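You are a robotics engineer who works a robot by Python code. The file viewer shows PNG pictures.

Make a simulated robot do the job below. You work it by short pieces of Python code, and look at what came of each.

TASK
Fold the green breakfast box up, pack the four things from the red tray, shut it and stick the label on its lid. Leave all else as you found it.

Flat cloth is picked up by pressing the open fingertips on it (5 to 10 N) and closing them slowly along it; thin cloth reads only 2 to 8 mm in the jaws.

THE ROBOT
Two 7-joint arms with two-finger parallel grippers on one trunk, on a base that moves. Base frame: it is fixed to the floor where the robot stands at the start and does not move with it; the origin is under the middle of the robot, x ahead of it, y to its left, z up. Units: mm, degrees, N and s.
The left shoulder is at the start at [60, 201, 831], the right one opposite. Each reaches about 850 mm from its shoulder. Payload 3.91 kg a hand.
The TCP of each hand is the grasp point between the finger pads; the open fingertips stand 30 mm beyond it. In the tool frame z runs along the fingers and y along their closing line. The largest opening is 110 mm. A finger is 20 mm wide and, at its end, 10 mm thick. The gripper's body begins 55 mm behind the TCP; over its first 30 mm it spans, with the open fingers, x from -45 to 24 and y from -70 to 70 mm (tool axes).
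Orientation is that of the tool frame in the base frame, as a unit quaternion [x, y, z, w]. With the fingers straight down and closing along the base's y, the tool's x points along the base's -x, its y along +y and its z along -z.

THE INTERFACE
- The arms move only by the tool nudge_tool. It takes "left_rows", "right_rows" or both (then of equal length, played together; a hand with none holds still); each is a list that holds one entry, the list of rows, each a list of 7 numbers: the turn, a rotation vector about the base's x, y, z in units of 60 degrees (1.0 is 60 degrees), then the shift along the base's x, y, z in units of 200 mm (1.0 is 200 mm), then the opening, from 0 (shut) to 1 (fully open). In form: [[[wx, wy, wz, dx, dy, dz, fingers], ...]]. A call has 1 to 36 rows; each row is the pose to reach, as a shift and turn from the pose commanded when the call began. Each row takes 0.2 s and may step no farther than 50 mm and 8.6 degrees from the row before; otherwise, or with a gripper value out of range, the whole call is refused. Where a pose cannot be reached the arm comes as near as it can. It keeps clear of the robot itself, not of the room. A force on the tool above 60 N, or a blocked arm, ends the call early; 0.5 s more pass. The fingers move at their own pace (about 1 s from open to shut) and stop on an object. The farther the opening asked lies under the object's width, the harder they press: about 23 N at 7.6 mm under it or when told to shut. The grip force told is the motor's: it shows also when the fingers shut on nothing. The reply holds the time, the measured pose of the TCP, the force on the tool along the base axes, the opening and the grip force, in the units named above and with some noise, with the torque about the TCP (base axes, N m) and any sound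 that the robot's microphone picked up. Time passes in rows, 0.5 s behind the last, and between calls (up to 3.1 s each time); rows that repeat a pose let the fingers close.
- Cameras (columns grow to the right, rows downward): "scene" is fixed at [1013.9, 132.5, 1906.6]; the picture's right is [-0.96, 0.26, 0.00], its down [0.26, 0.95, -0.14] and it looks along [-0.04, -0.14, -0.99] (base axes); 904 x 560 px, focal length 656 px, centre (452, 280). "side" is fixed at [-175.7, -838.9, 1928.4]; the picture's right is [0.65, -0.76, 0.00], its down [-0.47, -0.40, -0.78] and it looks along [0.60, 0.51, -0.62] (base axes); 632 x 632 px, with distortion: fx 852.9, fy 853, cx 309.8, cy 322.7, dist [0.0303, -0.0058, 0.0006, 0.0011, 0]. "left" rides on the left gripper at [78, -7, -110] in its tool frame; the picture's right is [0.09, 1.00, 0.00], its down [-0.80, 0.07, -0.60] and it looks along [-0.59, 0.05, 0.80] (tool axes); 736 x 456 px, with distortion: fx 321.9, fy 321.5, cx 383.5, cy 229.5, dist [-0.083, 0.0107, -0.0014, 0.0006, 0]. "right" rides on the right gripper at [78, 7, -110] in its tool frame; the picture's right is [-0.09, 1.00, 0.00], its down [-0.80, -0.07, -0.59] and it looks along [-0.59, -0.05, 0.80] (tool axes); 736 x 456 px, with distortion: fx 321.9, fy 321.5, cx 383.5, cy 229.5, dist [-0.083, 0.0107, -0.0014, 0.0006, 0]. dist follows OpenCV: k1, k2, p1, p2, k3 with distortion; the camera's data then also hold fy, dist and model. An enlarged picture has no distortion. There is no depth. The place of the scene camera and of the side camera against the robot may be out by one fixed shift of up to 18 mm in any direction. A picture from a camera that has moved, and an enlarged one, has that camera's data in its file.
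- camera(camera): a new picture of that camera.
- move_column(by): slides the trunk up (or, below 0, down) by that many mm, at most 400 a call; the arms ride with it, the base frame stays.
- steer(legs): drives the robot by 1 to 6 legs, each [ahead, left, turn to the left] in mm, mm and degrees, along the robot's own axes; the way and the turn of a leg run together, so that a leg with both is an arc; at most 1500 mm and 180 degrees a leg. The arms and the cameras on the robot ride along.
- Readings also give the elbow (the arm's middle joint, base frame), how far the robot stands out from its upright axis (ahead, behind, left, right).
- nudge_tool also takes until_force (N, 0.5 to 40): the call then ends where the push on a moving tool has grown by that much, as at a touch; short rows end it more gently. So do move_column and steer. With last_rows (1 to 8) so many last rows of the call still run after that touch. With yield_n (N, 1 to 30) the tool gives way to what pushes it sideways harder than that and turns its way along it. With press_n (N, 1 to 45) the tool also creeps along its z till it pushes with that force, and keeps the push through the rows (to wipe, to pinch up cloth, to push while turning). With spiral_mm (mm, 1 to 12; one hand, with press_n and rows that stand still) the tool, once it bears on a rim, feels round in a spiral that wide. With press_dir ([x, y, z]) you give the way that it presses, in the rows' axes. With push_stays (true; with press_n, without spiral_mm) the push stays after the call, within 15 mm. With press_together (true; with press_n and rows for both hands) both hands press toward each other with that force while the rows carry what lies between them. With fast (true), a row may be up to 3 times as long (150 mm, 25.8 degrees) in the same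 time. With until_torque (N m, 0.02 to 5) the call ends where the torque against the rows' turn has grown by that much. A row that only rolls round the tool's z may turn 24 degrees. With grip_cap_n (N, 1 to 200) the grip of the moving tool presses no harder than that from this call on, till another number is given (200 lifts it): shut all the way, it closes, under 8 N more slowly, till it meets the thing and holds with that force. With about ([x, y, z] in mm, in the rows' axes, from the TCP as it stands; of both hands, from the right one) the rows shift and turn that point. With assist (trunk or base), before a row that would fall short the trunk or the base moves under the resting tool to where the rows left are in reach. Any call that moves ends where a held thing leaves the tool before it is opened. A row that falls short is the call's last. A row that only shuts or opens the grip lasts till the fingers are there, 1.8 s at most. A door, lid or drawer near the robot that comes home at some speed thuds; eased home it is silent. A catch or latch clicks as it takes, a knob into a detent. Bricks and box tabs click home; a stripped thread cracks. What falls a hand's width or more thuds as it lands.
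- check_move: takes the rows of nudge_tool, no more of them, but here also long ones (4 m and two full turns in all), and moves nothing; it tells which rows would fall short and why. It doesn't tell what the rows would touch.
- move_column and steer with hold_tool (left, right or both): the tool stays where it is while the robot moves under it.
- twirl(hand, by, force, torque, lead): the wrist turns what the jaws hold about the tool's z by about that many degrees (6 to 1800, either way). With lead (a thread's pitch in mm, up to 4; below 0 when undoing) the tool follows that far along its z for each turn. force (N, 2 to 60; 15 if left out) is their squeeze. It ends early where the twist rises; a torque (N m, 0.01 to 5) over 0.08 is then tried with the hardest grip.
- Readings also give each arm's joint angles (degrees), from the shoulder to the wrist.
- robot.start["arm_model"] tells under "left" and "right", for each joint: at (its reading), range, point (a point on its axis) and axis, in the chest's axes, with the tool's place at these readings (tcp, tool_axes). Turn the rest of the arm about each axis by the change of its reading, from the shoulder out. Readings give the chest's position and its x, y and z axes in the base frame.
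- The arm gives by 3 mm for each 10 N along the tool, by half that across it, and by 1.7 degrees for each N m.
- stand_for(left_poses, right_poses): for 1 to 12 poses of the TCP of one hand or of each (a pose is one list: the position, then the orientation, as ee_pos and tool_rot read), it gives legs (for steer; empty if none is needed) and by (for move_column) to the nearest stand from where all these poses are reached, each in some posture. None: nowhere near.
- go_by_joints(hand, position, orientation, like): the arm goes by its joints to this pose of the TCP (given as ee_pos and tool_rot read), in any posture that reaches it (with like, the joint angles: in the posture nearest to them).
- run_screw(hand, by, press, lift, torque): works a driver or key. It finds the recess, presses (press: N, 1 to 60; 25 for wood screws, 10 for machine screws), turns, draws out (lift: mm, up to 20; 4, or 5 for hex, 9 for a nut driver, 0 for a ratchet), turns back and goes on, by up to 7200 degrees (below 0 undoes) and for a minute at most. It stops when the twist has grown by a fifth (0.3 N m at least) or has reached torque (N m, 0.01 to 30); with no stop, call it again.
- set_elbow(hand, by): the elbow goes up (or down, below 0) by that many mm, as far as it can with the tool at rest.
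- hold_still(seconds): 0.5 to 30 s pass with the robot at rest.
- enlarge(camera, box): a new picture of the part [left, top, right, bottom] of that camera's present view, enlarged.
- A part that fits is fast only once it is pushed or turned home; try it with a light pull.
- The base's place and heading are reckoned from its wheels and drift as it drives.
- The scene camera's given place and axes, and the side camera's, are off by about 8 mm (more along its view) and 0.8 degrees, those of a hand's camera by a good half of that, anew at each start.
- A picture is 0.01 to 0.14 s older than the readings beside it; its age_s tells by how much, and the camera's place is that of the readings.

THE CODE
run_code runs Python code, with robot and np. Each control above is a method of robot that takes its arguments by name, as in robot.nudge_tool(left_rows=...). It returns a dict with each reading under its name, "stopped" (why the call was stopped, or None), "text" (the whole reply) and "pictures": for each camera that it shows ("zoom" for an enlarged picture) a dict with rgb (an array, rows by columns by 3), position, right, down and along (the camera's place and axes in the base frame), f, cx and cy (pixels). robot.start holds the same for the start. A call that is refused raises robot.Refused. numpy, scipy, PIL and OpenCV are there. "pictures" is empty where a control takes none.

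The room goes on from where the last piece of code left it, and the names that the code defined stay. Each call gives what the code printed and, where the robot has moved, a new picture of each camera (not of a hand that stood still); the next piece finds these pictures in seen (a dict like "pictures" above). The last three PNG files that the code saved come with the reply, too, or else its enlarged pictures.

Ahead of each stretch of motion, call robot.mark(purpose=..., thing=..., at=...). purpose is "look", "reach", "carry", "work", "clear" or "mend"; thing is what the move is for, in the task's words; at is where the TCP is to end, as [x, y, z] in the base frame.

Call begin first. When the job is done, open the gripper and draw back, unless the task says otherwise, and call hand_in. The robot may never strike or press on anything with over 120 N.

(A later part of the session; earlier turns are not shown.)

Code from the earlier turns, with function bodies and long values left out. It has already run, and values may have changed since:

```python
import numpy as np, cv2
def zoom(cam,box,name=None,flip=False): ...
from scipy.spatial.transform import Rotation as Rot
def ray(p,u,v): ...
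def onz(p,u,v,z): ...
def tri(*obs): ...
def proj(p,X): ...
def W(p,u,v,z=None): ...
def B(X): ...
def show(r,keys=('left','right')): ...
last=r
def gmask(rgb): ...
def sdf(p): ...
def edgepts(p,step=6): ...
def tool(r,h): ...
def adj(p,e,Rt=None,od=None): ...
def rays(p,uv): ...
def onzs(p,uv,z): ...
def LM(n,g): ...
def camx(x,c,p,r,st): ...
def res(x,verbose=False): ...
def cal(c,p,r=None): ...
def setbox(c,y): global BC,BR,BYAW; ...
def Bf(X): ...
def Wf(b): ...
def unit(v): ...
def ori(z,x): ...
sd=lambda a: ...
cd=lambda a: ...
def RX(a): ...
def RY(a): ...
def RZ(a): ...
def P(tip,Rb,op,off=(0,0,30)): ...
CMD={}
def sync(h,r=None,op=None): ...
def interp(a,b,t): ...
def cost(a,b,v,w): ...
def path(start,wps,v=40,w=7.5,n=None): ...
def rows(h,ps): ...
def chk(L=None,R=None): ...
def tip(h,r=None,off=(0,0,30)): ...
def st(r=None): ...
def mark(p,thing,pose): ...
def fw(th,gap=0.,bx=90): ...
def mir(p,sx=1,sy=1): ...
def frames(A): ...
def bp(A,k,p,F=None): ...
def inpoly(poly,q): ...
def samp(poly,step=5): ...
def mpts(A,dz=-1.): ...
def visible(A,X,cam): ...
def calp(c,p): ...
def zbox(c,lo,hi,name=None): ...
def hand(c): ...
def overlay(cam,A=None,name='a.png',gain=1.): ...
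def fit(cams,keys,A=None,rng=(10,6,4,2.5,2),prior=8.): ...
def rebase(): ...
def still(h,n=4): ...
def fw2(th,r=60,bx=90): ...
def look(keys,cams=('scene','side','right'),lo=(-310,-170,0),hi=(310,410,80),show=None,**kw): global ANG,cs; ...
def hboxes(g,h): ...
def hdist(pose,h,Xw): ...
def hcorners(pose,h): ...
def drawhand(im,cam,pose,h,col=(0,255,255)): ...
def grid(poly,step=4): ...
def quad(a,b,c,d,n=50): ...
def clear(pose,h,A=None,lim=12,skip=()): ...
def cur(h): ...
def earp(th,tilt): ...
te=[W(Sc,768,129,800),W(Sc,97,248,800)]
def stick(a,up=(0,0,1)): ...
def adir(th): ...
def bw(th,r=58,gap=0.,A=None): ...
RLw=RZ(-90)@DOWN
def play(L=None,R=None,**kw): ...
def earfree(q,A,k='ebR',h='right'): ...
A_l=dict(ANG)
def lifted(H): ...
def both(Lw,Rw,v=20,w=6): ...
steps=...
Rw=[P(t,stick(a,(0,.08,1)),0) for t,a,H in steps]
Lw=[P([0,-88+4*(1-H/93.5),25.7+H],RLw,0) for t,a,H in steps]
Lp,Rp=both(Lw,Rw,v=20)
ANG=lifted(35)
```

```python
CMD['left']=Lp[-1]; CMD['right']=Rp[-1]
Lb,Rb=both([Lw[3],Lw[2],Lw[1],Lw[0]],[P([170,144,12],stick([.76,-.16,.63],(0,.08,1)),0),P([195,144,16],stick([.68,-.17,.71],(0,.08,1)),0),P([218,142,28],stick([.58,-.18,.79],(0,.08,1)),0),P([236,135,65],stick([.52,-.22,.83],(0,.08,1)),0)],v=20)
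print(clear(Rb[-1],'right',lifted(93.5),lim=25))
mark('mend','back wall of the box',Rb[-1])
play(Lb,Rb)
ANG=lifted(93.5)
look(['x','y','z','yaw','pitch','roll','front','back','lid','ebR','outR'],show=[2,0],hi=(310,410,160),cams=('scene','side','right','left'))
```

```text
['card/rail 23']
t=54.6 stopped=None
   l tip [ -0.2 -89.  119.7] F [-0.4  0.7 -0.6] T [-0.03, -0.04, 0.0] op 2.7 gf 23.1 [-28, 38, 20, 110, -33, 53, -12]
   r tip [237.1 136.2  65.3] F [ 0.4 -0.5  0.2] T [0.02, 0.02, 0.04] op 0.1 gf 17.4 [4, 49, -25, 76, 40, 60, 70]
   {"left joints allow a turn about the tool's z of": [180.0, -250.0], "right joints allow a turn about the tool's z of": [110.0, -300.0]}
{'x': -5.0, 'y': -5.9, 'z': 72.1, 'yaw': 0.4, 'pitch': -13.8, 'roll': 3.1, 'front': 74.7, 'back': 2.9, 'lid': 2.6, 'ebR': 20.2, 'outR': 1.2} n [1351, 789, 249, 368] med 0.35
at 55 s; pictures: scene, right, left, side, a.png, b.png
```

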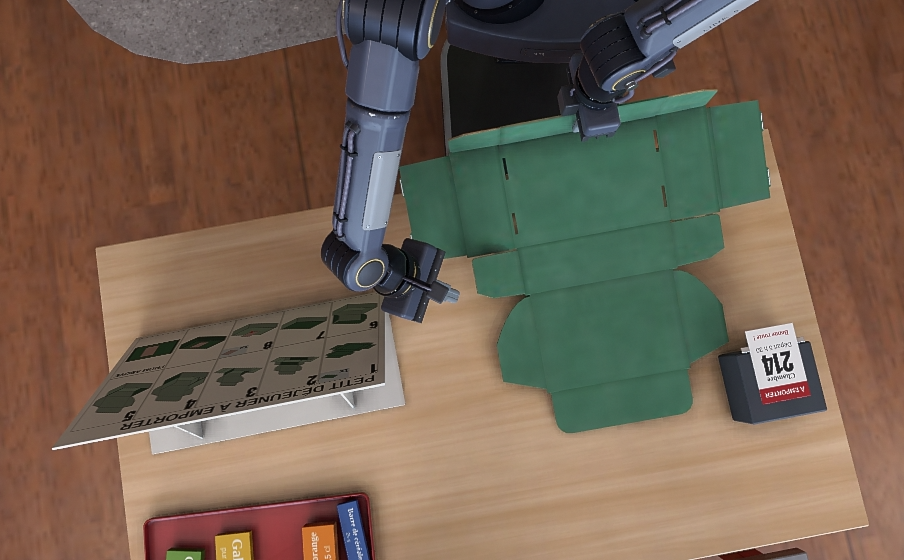

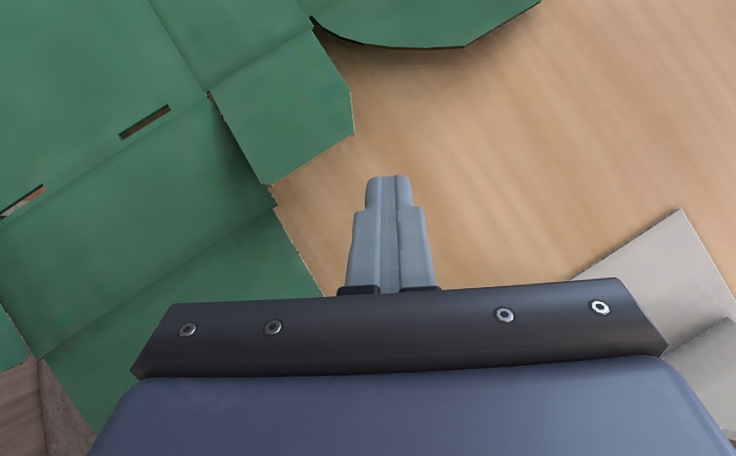

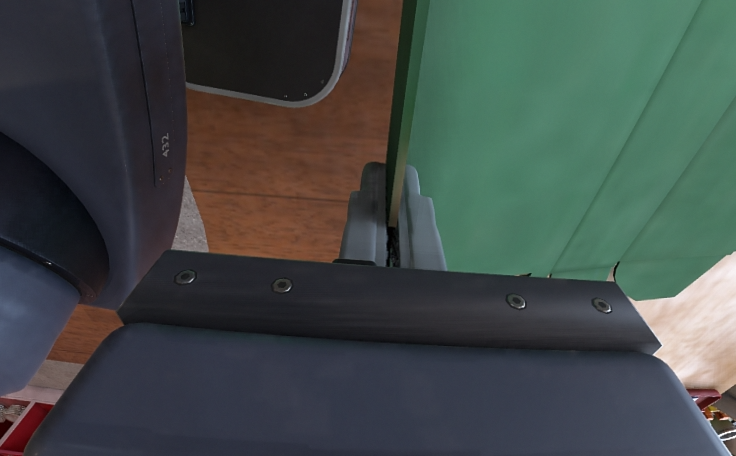

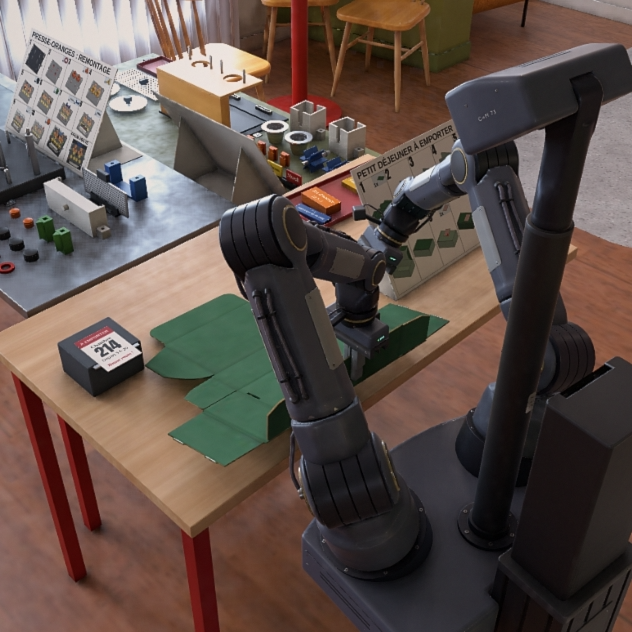

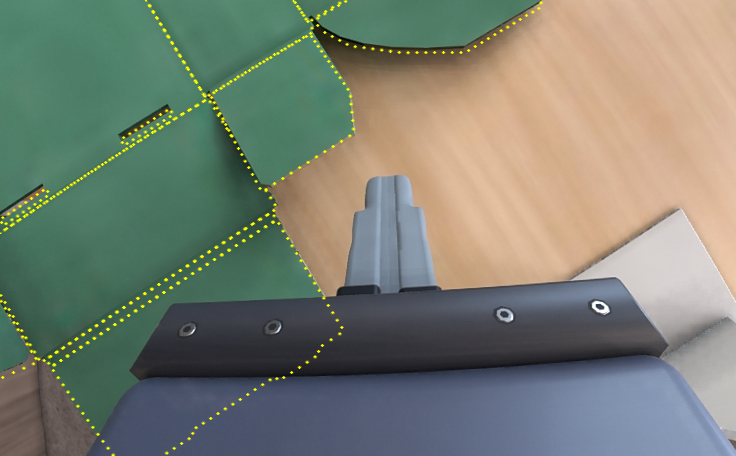

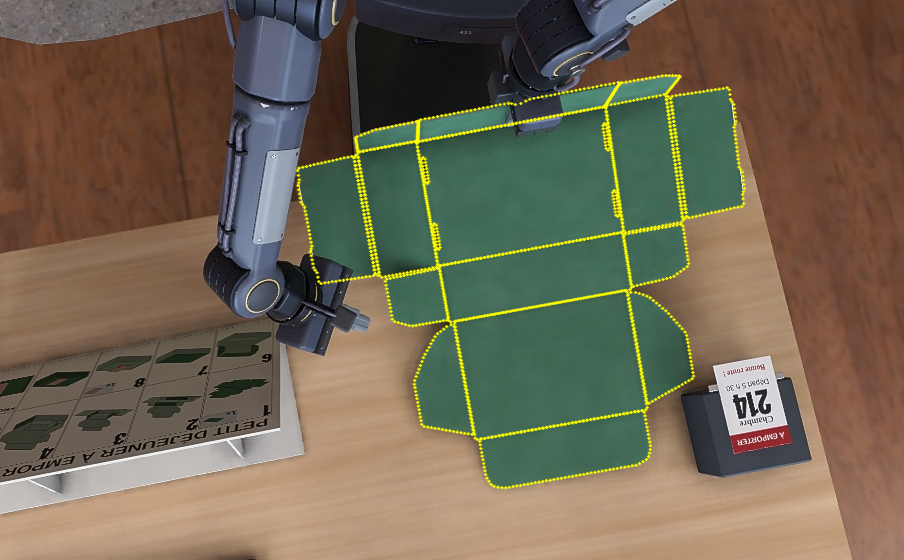

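```python
A_l2=dict(ANG)
FLAT={**ANG,'x':0,'y':0,'z':0,'yaw':0,'pitch':0,'roll':0,'front':90,'back':0,'lid':0,'tuck':0,'outR':0,'outL':0,'ebR':20}
N1=(BC.copy(),BYAW)
N2=(Wf([-8,-26,0]),BYAW-4)
def earpose(th,al,psi=5,d=22,r=58,g=0,off=0,A=None,dz=0):
    A={**(A or FLAT),'back':th,'ebR':al}; R_,t=frames(A)['ebR']
    p=R_@np.array([125.5+d*cd(psi),84+r+(d-22)*sd(psi),-1.5+off])+t+[0,0,dz]
    a=R_@np.array([cd(psi),sd(psi),0]); x=R_@np.array([-sd(psi),cd(psi),0])
    return P(p,ori(-a,x),g),A
setbox(*N2); print('edge',Bf(te[0]),Bf(te[1]))
SEQ=[(0,36),(15,34),(30,30),(45,25),(60,20),(75,14),(90,4),(105,-5),(120,-10),(135,-14)]
for d,al,g,off in((95,30,36,6),(75,30,36,6),(55,32,30,8),(35,34,20,6),(24,36,8,2)):
    q,A=earpose(0,al,d=d,g=g,off=off); A['ebR']=20; print('appr',d,clear(q,'right',A,lim=22))
for th,al in SEQ:
    q,A=earpose(th,al,d=24,g=3); print(th,al,clear(q,'right',A,lim=20,skip=('ebR',)))
wp=[P([235,135,70],earpose(0,45)[0][1].T.dot(BR).T,30),earpose(0,30,d=95,g=36,off=6)[0],earpose(0,36,d=24)[0]]+[earpose(th,al,d=24)[0] for th,al in SEQ]
chk(None,wp)
setbox(*N1)
```

```text
edge [-346.1  -58.3   -2.6] [822.4  23.4  -2.6]
appr 95 ['ebR/tip+ 15', 'card/strut -4']
appr 75 ['ebR/tip+ -3', 'card/cam 11', 'table/tip+ 19']
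appr 55 ['ebR/tip+ -6', 'card/wrist 14', 'table/tip+ 15']
appr 35 ['ebR/tip+ -6', 'card/wrist 12', 'table/tip+ 9']
appr 24 ['ebR/tip+ -5', 'ebR/mnt+ 18', 'dfR/tip+ 22', 'card/wrist 12', 'table/tip+ 5']
0 36 ['card/wrist 11', 'table/tip+ 5']
15 34 ['table/tip+ 18']
30 30 []
45 25 []
60 20 []
75 14 []
90 4 ['inR/motor 20']
105 -5 ['inR/motor 17', 'table/motor 20']
120 -10 ['inR/rail 16', 'table/rail 19']
135 -14 ['inR/rail 8', 'table/rail 10']
every row is in reach
at 55 s; pictures: scene, side
```

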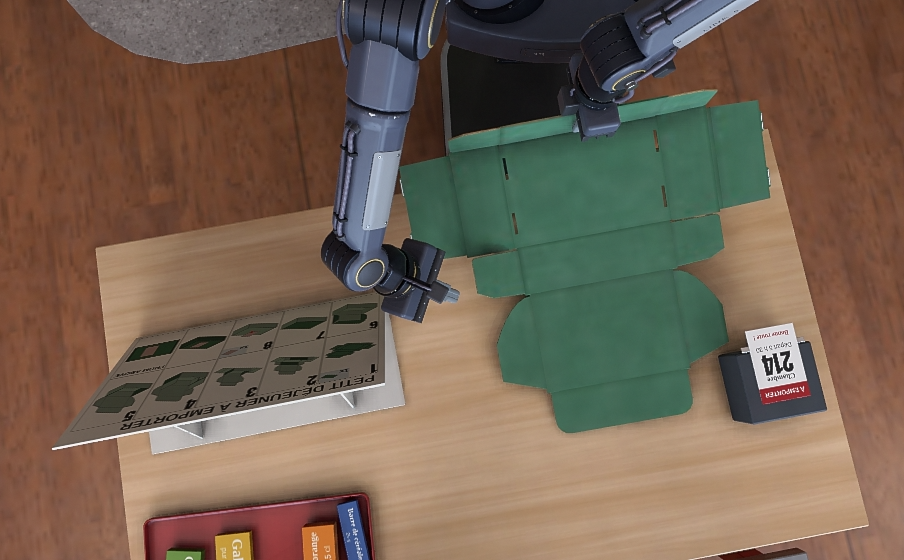

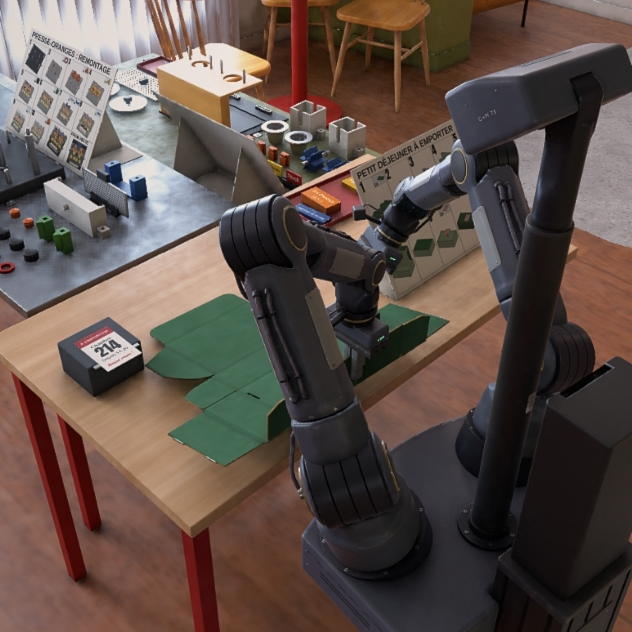

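```python
Rf,tf=frames(ANG)['front']; Rfw,tfw=BR@Rf,Wf(tf)
tl,Rl,_=CMD['left']; relR=Rfw.T@Rl; relt=Rfw.T@(tl-tfw)
setbox(*N2)
Rf,tf=frames(FLAT)['front']; Rfw,tfw=BR@Rf,Wf(tf)
Rl2=Rfw@relR; tl2=tfw+Rfw@relt
print('L target tip',Bf(tl2+Rl2@[0,0,30]),np.degrees(Rot.from_matrix((BR@RLw).T@Rl2).as_rotvec()))
def padpose(pt,al,psi,g):
    R_=RY(-al); a=R_@np.array([cd(psi),sd(psi),0]); x=R_@np.array([-sd(psi),cd(psi),0])
    return P(pt,ori(-a,x),g,off=(0,g/2,30))
print(padpose([200,142,10],30,0,30)[1].T@BR)
APP=[([228,128,48],40,-16,30),([208,135,13],33,-12,30),([178,139,9],31,-5,30),([146,142,10.5],35,4,20)]
for pt,al,psi,g in APP: print(pt,clear(padpose(pt,al,psi,g),'right',FLAT,lim=22))
Rp=path(CMD['right'],[padpose(*APP[0])],v=20); print([clear(q,'right',FLAT,lim=15) for q in Rp])
```

```text
L target tip [  2.7 -84.3  27.7] [ 1.4 -3.3 -0.2]
[[-0.   1.   0. ]
 [ 0.5 -0.  -0.9]
 [-0.9  0.  -0.5]]
[228, 128, 48] []
[208, 135, 13] ['ebR/tip- 13', 'card/cam -2', 'table/tip+ 6']
[178, 139, 9] ['ebR/fin+ 1', 'card/cam 9', 'table/tip+ 3']
[146, 142, 10.5] ['ebR/tip+ -5', 'ebR/mnt+ 17', 'dfR/tip+ 22', 'card/wrist 16', 'table/tip+ 5']
[[], [], [], [], [], [], [], [], [], []]
at 55 s; pictures: none, as the robot has not moved
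```

```python
APP=[([226,112,48],40,-26,30),([208,120,13],33,-24,30),([180,131,9],31,-14,30),([160,139,9.5],33,-3,26),([146,142,10.5],35,4,20)]
for pt,al,psi,g in APP: print(pt,clear(padpose(pt,al,psi,g),'right',FLAT,lim=25))
Lq=P([2.7,-84.3,27.2],RY(-3.2)@RLw,0)
Lp=path(CMD['left'],[Lq],v=14)
Rp=path(CMD['right'],[P([240,118,100],BR.T@CMD['right'][1],10),padpose([226,112,80],42,-26,30),padpose(*APP[0])],v=20,n=len(Lp))
print([clear(q,'right',FLAT,lim=20) for q in Rp]); chk(Lp,Rp)
mark('carry','green breakfast box',Lq)
play(Lp,Rp)
ANG=dict(FLAT)
look(['x','y','yaw','front','ebR'],show=[2,0],cams=('scene','side','right','left'))
```

```text
[226, 112, 48] []
[208, 120, 13] ['ebR/tip- 12', 'outR/tip+ 25', 'inR/fin+ 20', 'inR/rail 15', 'table/tip+ 5']
[180, 131, 9] ['ebR/fin+ 2', 'inR/rail 15', 'card/cam 11', 'table/tip+ 2']
[160, 139, 9.5] ['ebR/fin+ -9', 'table/tip+ 3']
[146, 142, 10.5] ['back/tip+ 22', 'ebR/tip+ -5', 'ebR/mnt+ 17', 'dfR/tip+ 22', 'card/wrist 16', 'table/tip+ 5']
[[], [], [], [], [], [], [], [], [], [], [], [], [], [], [], []]
every row is in reach
t=58.6 stopped=None
   l tip [  3.5 -84.7  25.8] F [-0.   0.3 -1. ] T [0.07, -0.05, -0.02] op 2.7 gf 23.1 [-30, 47, 13, 120, -44, 33, -6]
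   r tip [214.3 109.8  62.7] F [-0.4 -1.   0.2] T [-0.05, -0.02, -0.02] op 29.6 gf 0.1 [11, 43, -26, 102, 72, 59, 103]
   {"left joints allow a turn about the tool's z of": [190.0, -270.0], "right joints allow a turn about the tool's z of": [70.0, -360.0]}
{'x': -0.6, 'y': 1.4, 'yaw': 0.1, 'front': 88.1, 'ebR': 18.7} n [1275, 793, 616, 298] med 0.37
at 59 s; pictures: scene, right, left, side, a.png, b.png
```

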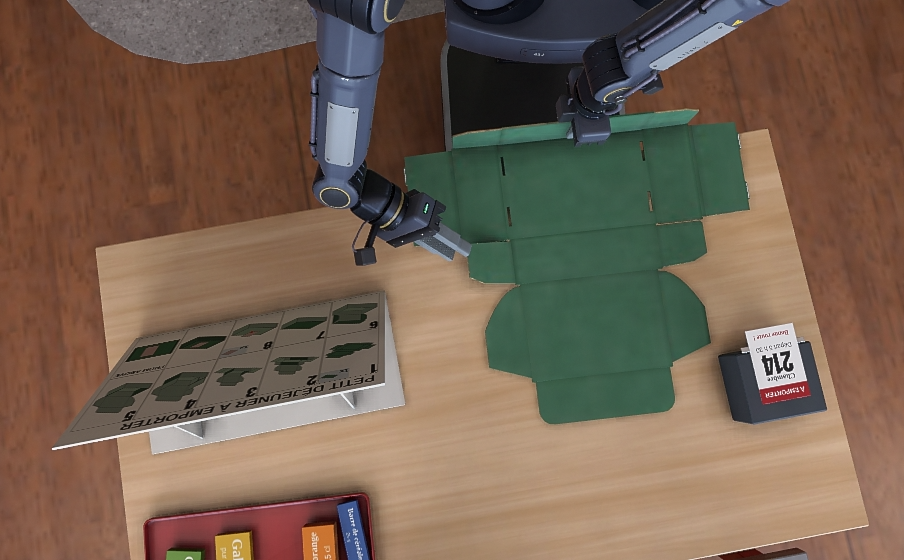

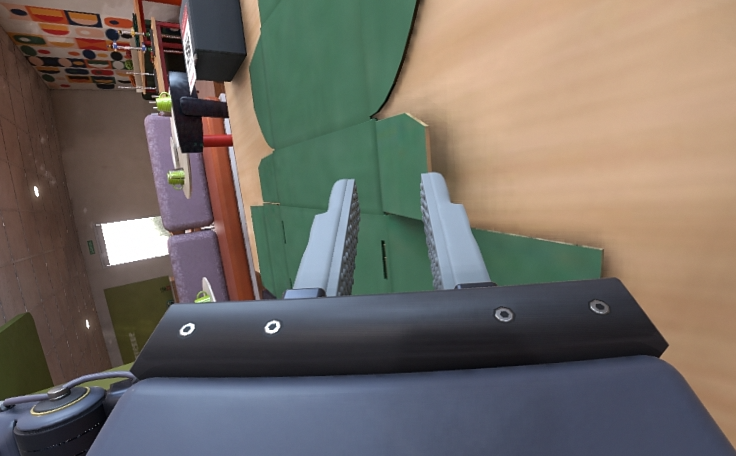

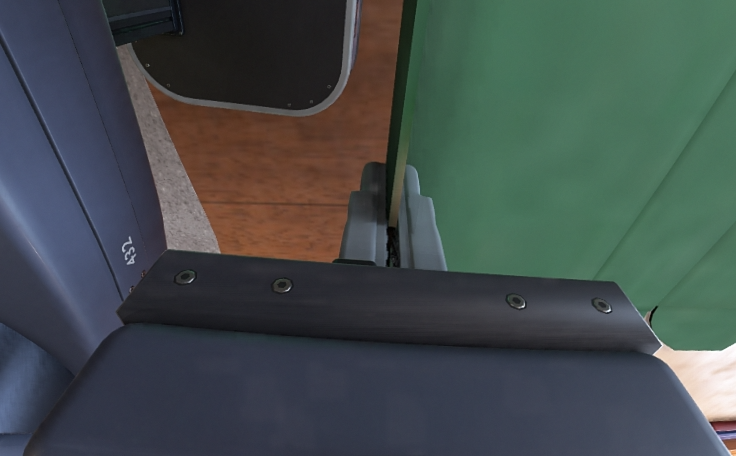

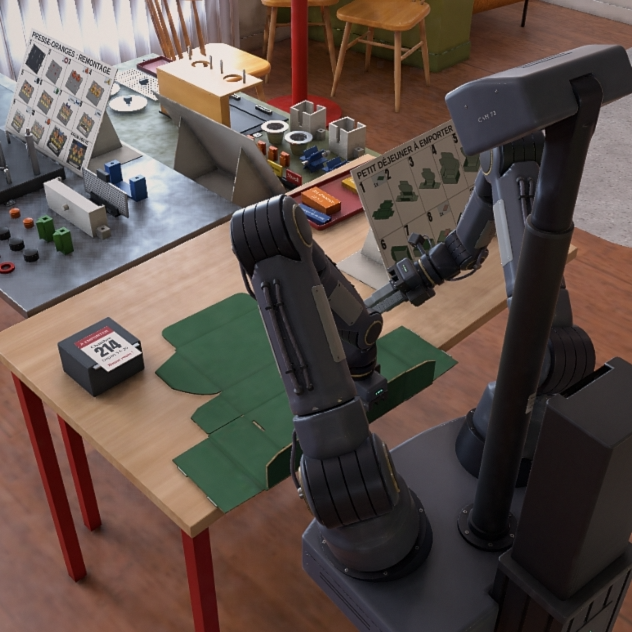

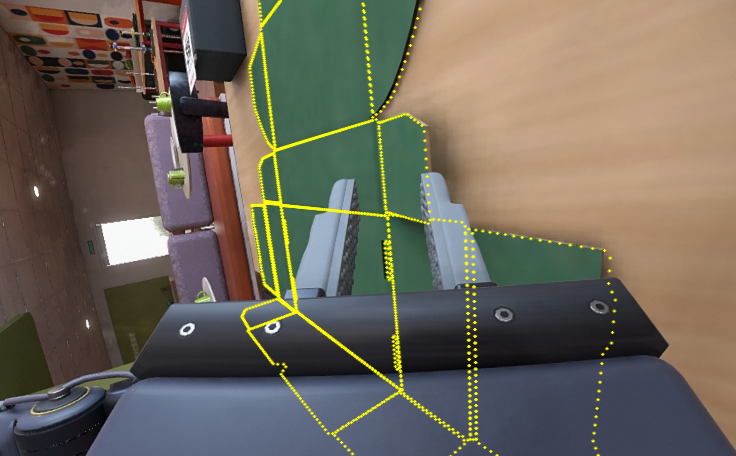

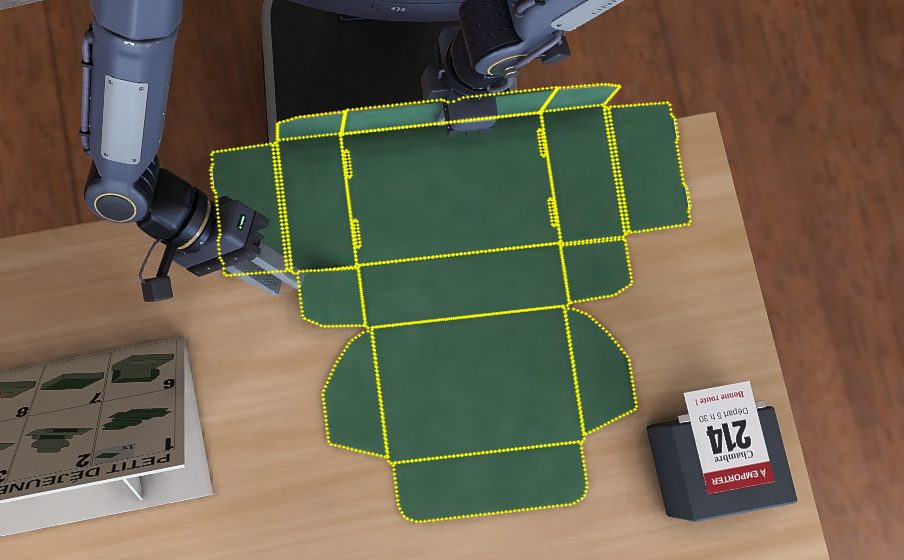

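```python
rebase()
APP=[([208,120,13],33,-24,30),([180,130,9.5],31,-16,30),([160,138,10],33,-4,26),([147,142,11.5],35,4,20)]
Rp=path(CMD['right'],[padpose(*a) for a in APP],v=8,w=4)
mark('reach','back wall of the box',Rp[-1])
play(None,Rp,until_force=5)
ANG['ebR']=35
look(['x','y','yaw','ebR','back'],show=[2],cams=('scene','side','right'))
```

```text
t=62.2 stopped=stopped in row 10 (right hand): the force on the tool changed by as much as was asked; the commanded pose now lies on the row's line, as far along as the tool got
   l tip [  3.8 -86.2  25.8] F [-0.8 -0.1  0. ] T [-0.03, -0.07, 0.0] op 2.7 gf 22.9 [-30, 47, 13, 120, -44, 33, -6]
   r tip [179.5 129.   20.3] F [-0.8 -0.   1.3] T [0.01, 0.02, -0.03] op 29.6 gf 0.1 [13, 56, -22, 89, 69, 67, 110]
   {"right joints allow a turn about the tool's z of": [60.0, -360.0], 'stopped in row 10 (right hand)': "the force on the tool changed by as much as was asked; the commanded pose now lies on the row's line, as far along as the tool got"}
{'x': 0.1, 'y': -0.0, 'yaw': -0.0, 'ebR': 29.3, 'back': 0.0} n [1293, 783, 485] med 0.37
at 62 s; pictures: scene, right, side, a.png
```

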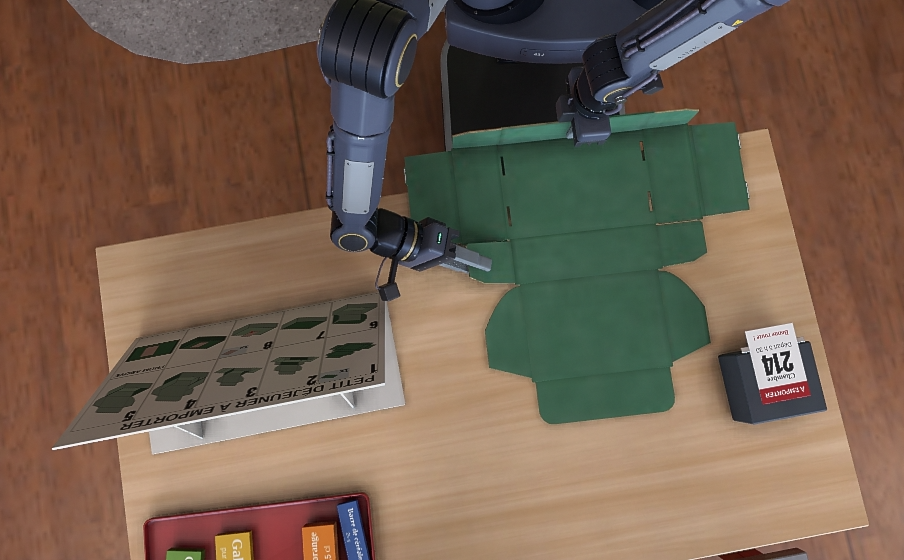

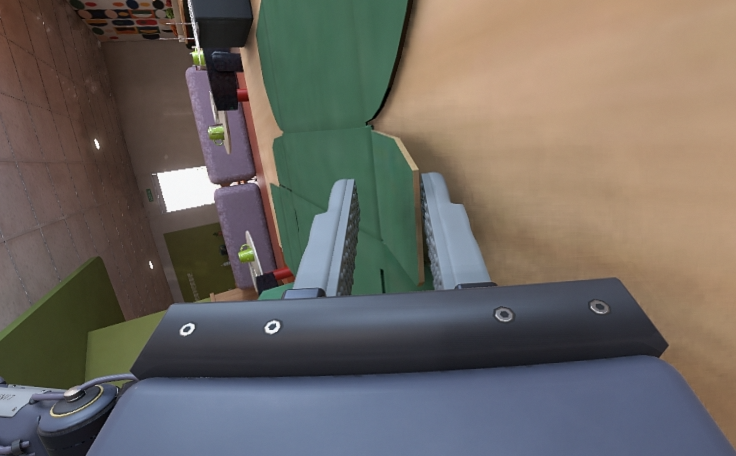

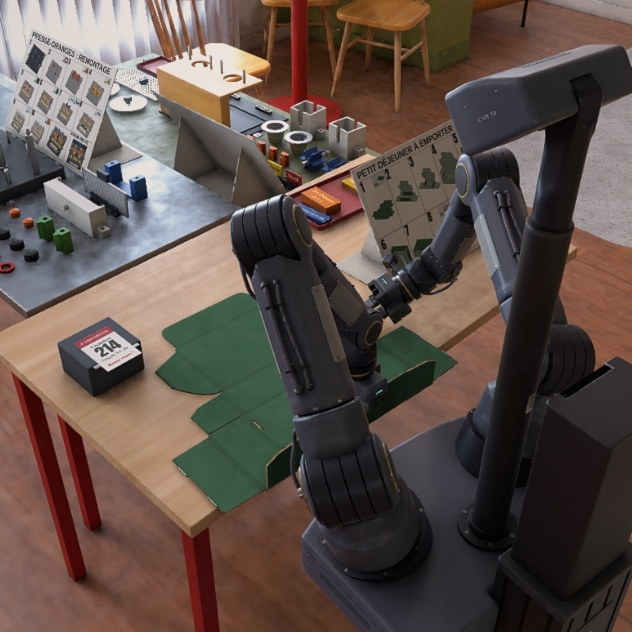

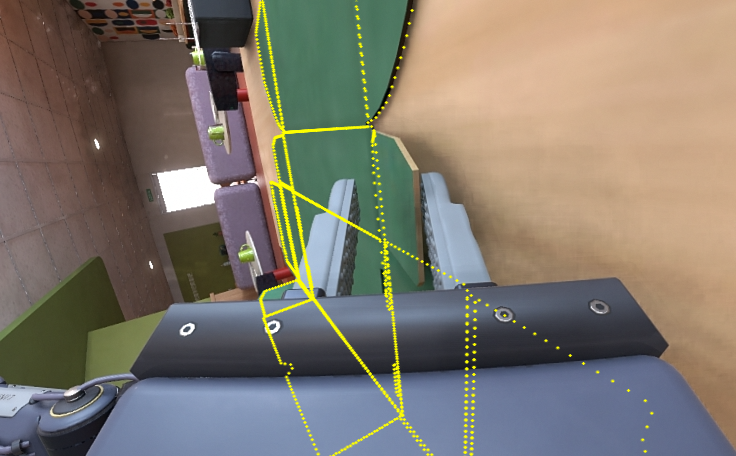

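```python
APP=[([180,131,12.5],32,-15,30),([162,138,13],33,-4,26),([149,142,13.8],35.5,4,18)]
Rp=path(CMD['right'],[padpose(*a) for a in APP],v=6,w=3)
play(None,Rp,until_force=6)
if not last['stopped']:
    play(None,path(CMD['right'],[padpose([149,142,13.8],35.5,4,3)],v=2.5))
    play(None,[(CMD['right'][0],CMD['right'][1],0.)]*2)
ANG['ebR']=35
look(['x','y','yaw','back'],show=[2],cams=('scene','side','right'))
```

```text
t=64.5 stopped=None
   l tip [  3.3 -85.9  27.3] F [-1.6  1.2  1.2] T [0.06, -0.02, 0.35] op 2.7 gf 23.2 [-30, 47, 12, 120, -44, 33, -6]
   r tip [143.1 143.   21.2] F [ 2.1 -0.6  1.1] T [-0.01, -0.01, 0.02] op 18.3 gf 0.9 [5, 64, -26, 69, 53, 81, 131]
   {"right joints allow a turn about the tool's z of": [40.0, -360.0]}
t=65.6 stopped=None
   l tip [  4.  -86.1  25.9] F [-2.1 -0.4 -0.4] T [-0.04, -0.04, 0.17] op 2.7 gf 23.4 [-30, 47, 13, 120, -44, 33, -6]
   r tip [146.2 141.3  15. ] F [ 1.1  0.9 -0.1] T [0.05, -0.02, 0.06] op 3.4 gf 0.8 [6, 65, -26, 69, 52, 81, 131]
   {"right joints allow a turn about the tool's z of": [40.0, -360.0]}
t=66.4 stopped=None
   l tip [  4.1 -86.   26. ] F [-1.9 -2.  -0.6] T [-0.06, -0.03, 0.13] op 2.7 gf 23.1 [-30, 47, 13, 120, -44, 33, -6]
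   r tip [146.7 140.4  15.1] F [ 2.8  1.2 -0.1] T [0.05, -0.06, 0.15] op 2.4 gf 22.6 [6, 65, -26, 69, 53, 80, 130]
   {'left_mean force': [-1.88, -1.16, -0.44], 'right_mean force': [2.07, 1.2, 0.27], "right joints allow a turn about the tool's z of": [40.0, -360.0]}
{'x': -0.9, 'y': -0.2, 'yaw': 0.2, 'back': 0.0} n [1261, 797, 487] med 0.40
at 66 s; pictures: scene, right, side, a.png
```

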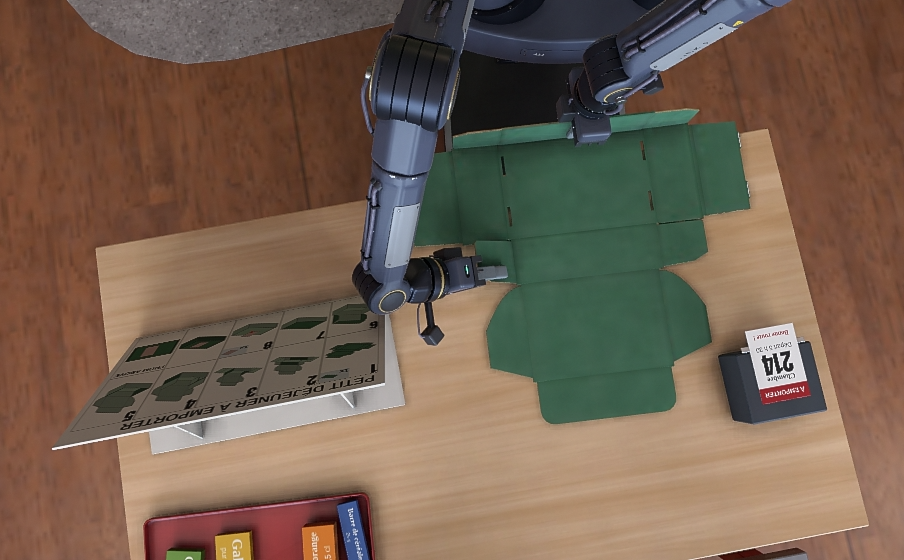

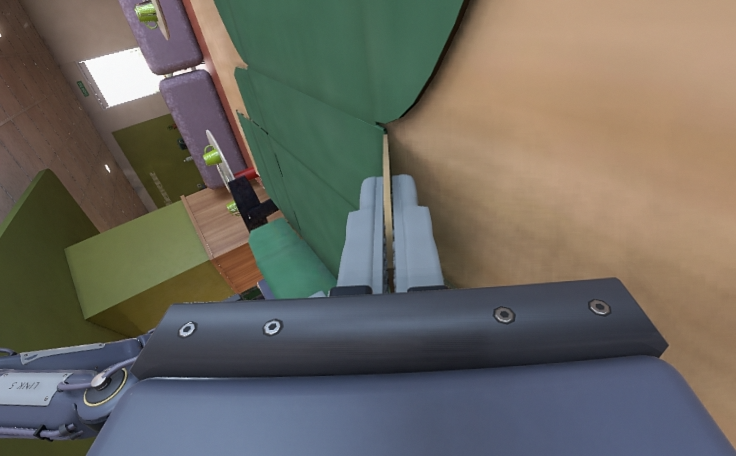

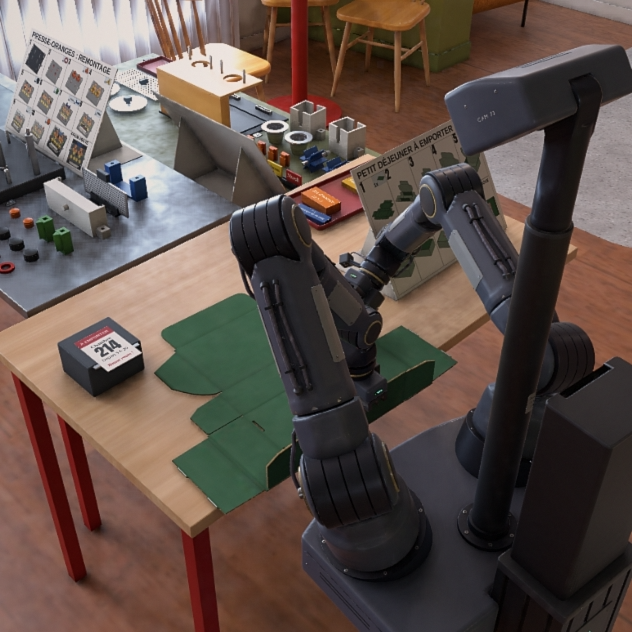

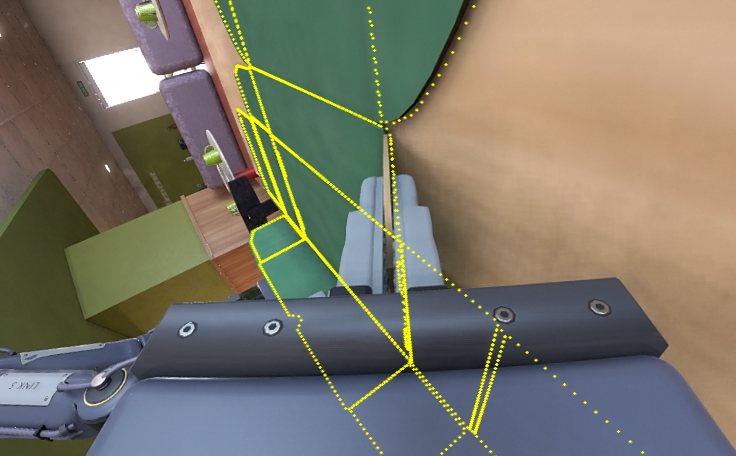

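```python
rebase(); sync('right'); sync('left')
FLAT.update(front=89)
A0={**FLAT,'ebR':35.5}; Re,te_=frames(A0)['ebR']; tr,Rr_,_=CMD['right']
relR=(BR@Re).T@Rr_; relt=(BR@Re).T@(tr-Wf(te_))
def held(th,dz=1.5):
    al=np.interp(th,[0,15,30,45,60,75,90,105,120,135,150],[35.5,34,30,25,20,14,4,-5,-10,-14,-18])
    A={**FLAT,'back':th,'ebR':al}; Re,te_=frames(A)['ebR']
    return (Wf(te_+[0,0,dz*min(1,th/15)])+BR@Re@relt,BR@Re@relR,0.),A
tl=tip('left'); Rl=BR.T@CMD['left'][1]
Lp=[P(tl,Rl,24)]*2+path(P(tl,Rl,24),[P(tl+[0,0,75],RLw,24),P([-150,-75,125],RLw,24),P([-290,-50,130],RLw,10)],v=40)
mark('clear','front wall of the box',Lp[-1]); chk(Lp)
play(Lp)
Rp=[held(a)[0] for a in (2,5,9,14,19,24,29,34,39,44,49,54,59,64,69,73,75)]
mark('work','back wall of the box',Rp[-1])
play(None,Rp+[Rp[-1]]*2)
ANG=held(75)[1]
look(['x','y','z','yaw','pitch','roll','back','lid','tuck'],show=[0,1,2],cams=('scene','side','left'),hi=(310,300,330))
```

```text
every row is in reach
t=70.3 stopped=None
   l tip [-289.3  -50.1  131.9] F [-0.4 -0.1 -0.1] T [-0.01, -0.04, 0.0] op 9.5 gf 0.1 [12, 6, 9, 126, -28, 50, -72]
   r tip [147.  139.8  14.5] F [-0.1  0.2 -0.2] T [-0.0, 0.03, 0.01] op 2.4 gf 23.3 [6, 65, -26, 69, 53, 80, 130]
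   {"left joints allow a turn about the tool's z of": [100.0, -250.0]}
t=74.2 stopped=None
   l tip [-289.1  -50.2  132. ] F [ 0.2 -0.4  0.1] T [-0.03, -0.0, 0.0] op 9.5 gf 0.2 [12, 6, 9, 126, -28, 50, -72]
   r tip [153.2  92.   57. ] F [-0.6 -0.2  0.8] T [-0.3, 0.12, 0.03] op 2.5 gf 23.1 [28, 60, -6, 87, 62, 81, 41]
   {'left_mean force': [0.04, 0.24, 0.05], 'right_mean force': [-0.24, -0.8, 1.64], "right joints allow a turn about the tool's z of": [130.0, -290.0]}
{'x': -2.2, 'y': 1.6, 'z': -0.5, 'yaw': -1.3, 'pitch': 1.1, 'roll': 0.0, 'back': 73.4, 'lid': 3.1, 'tuck': -19.0} n [1134, 788, 197] med 0.51
at 74 s; pictures: scene, right, left, side, a.png, b.png, c.png
```

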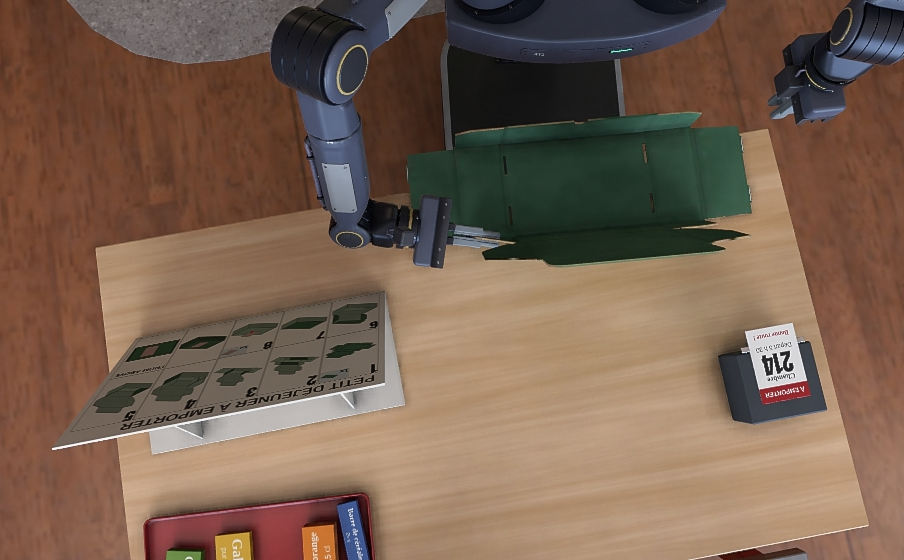

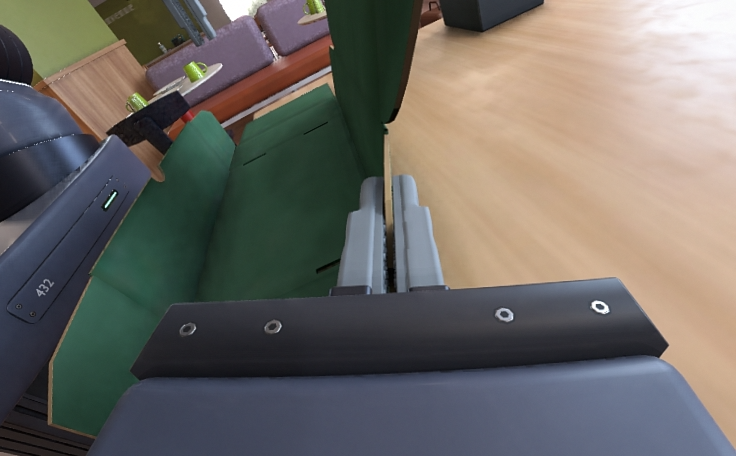

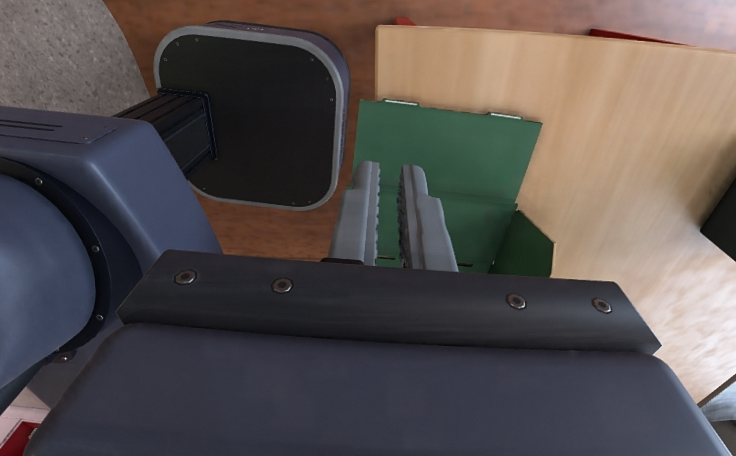

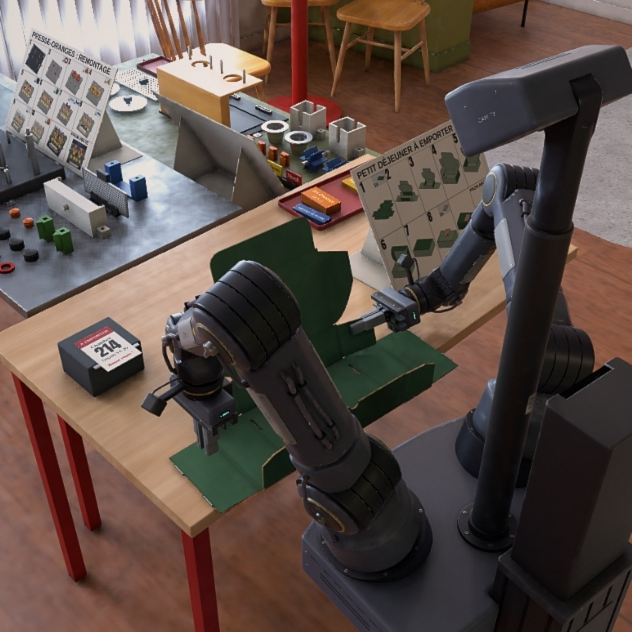

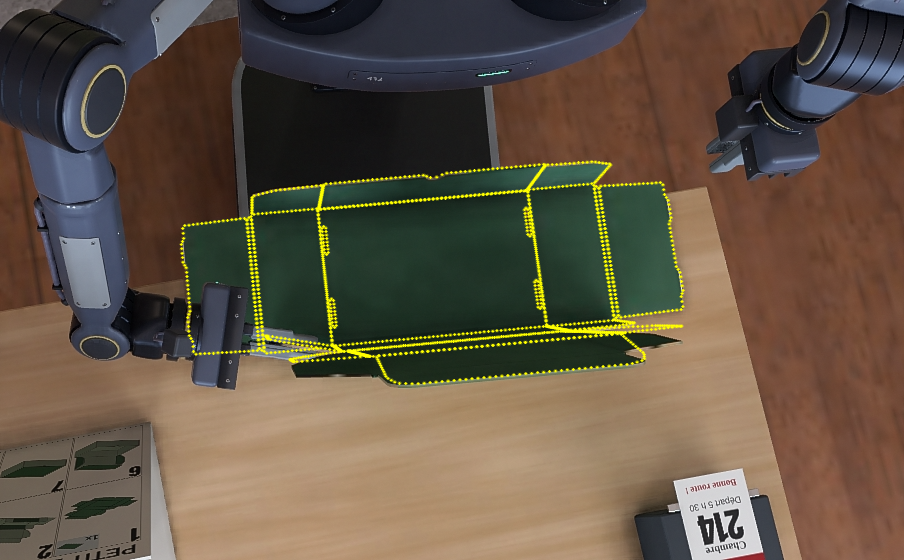

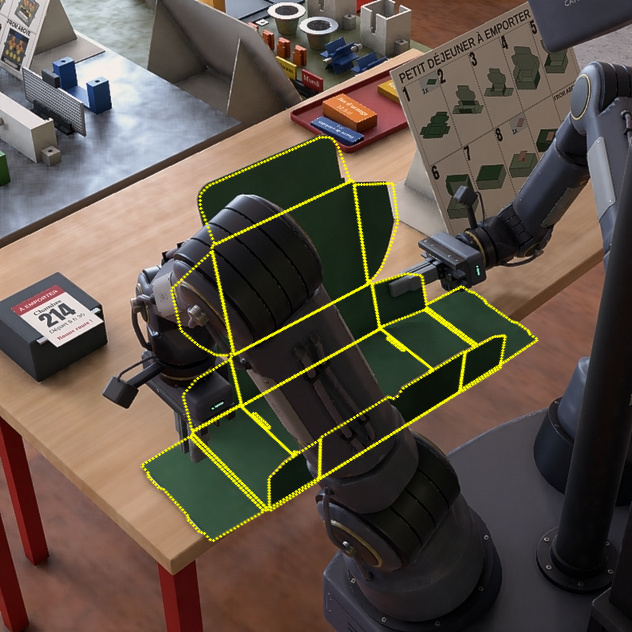

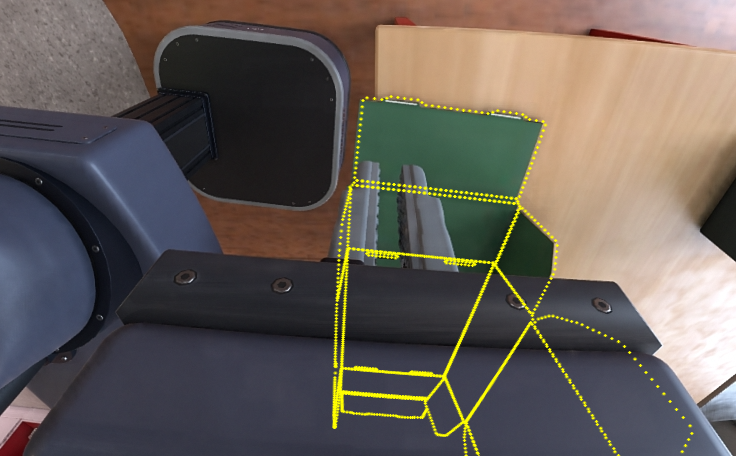

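```python
Rp=[held(a,dz=0.5)[0] for a in (80,85,90,95,100,105,110,115,120,124,128,131,132)]
mark('work','back wall of the box',Rp[-1])
play(None,Rp+[Rp[-1]]*2)
ANG={**held(130)[1],'x':-2,'y':1,'yaw':-1,'lid':10,'tuck':2}
look(['x','y','z','yaw','pitch','roll','back','lid','tuck'],show=[0,1,2],cams=('scene','side','left'),hi=(310,300,330))
```

```text
t=77.3 stopped=None
   l tip [-289.1  -50.2  132. ] F [1.1 0.2 0. ] T [0.01, -0.02, 0.02] op 9.5 gf 0.0 [12, 6, 8, 126, -28, 49, -72]
   r tip [153.2  52.   45. ] F [-1.1  0.2  3.2] T [-0.18, 0.18, -0.05] op 2.6 gf 22.5 [30, 62, 1, 79, 40, 87, -9]
   {'left_mean force': [-0.27, -0.09, -0.27], 'right_mean force': [0.09, -0.25, 3.03], "right joints allow a turn about the tool's z of": [200.0, -230.0]}
{'x': -0.1, 'y': 3.1, 'z': -1.6, 'yaw': -0.3, 'pitch': 0.3, 'roll': 0.1, 'back': 136.6, 'lid': -7.2, 'tuck': 22.1} n [529, 841, 215] med 0.57
at 77 s; pictures: scene, right, side, a.png, b.png, c.png
```

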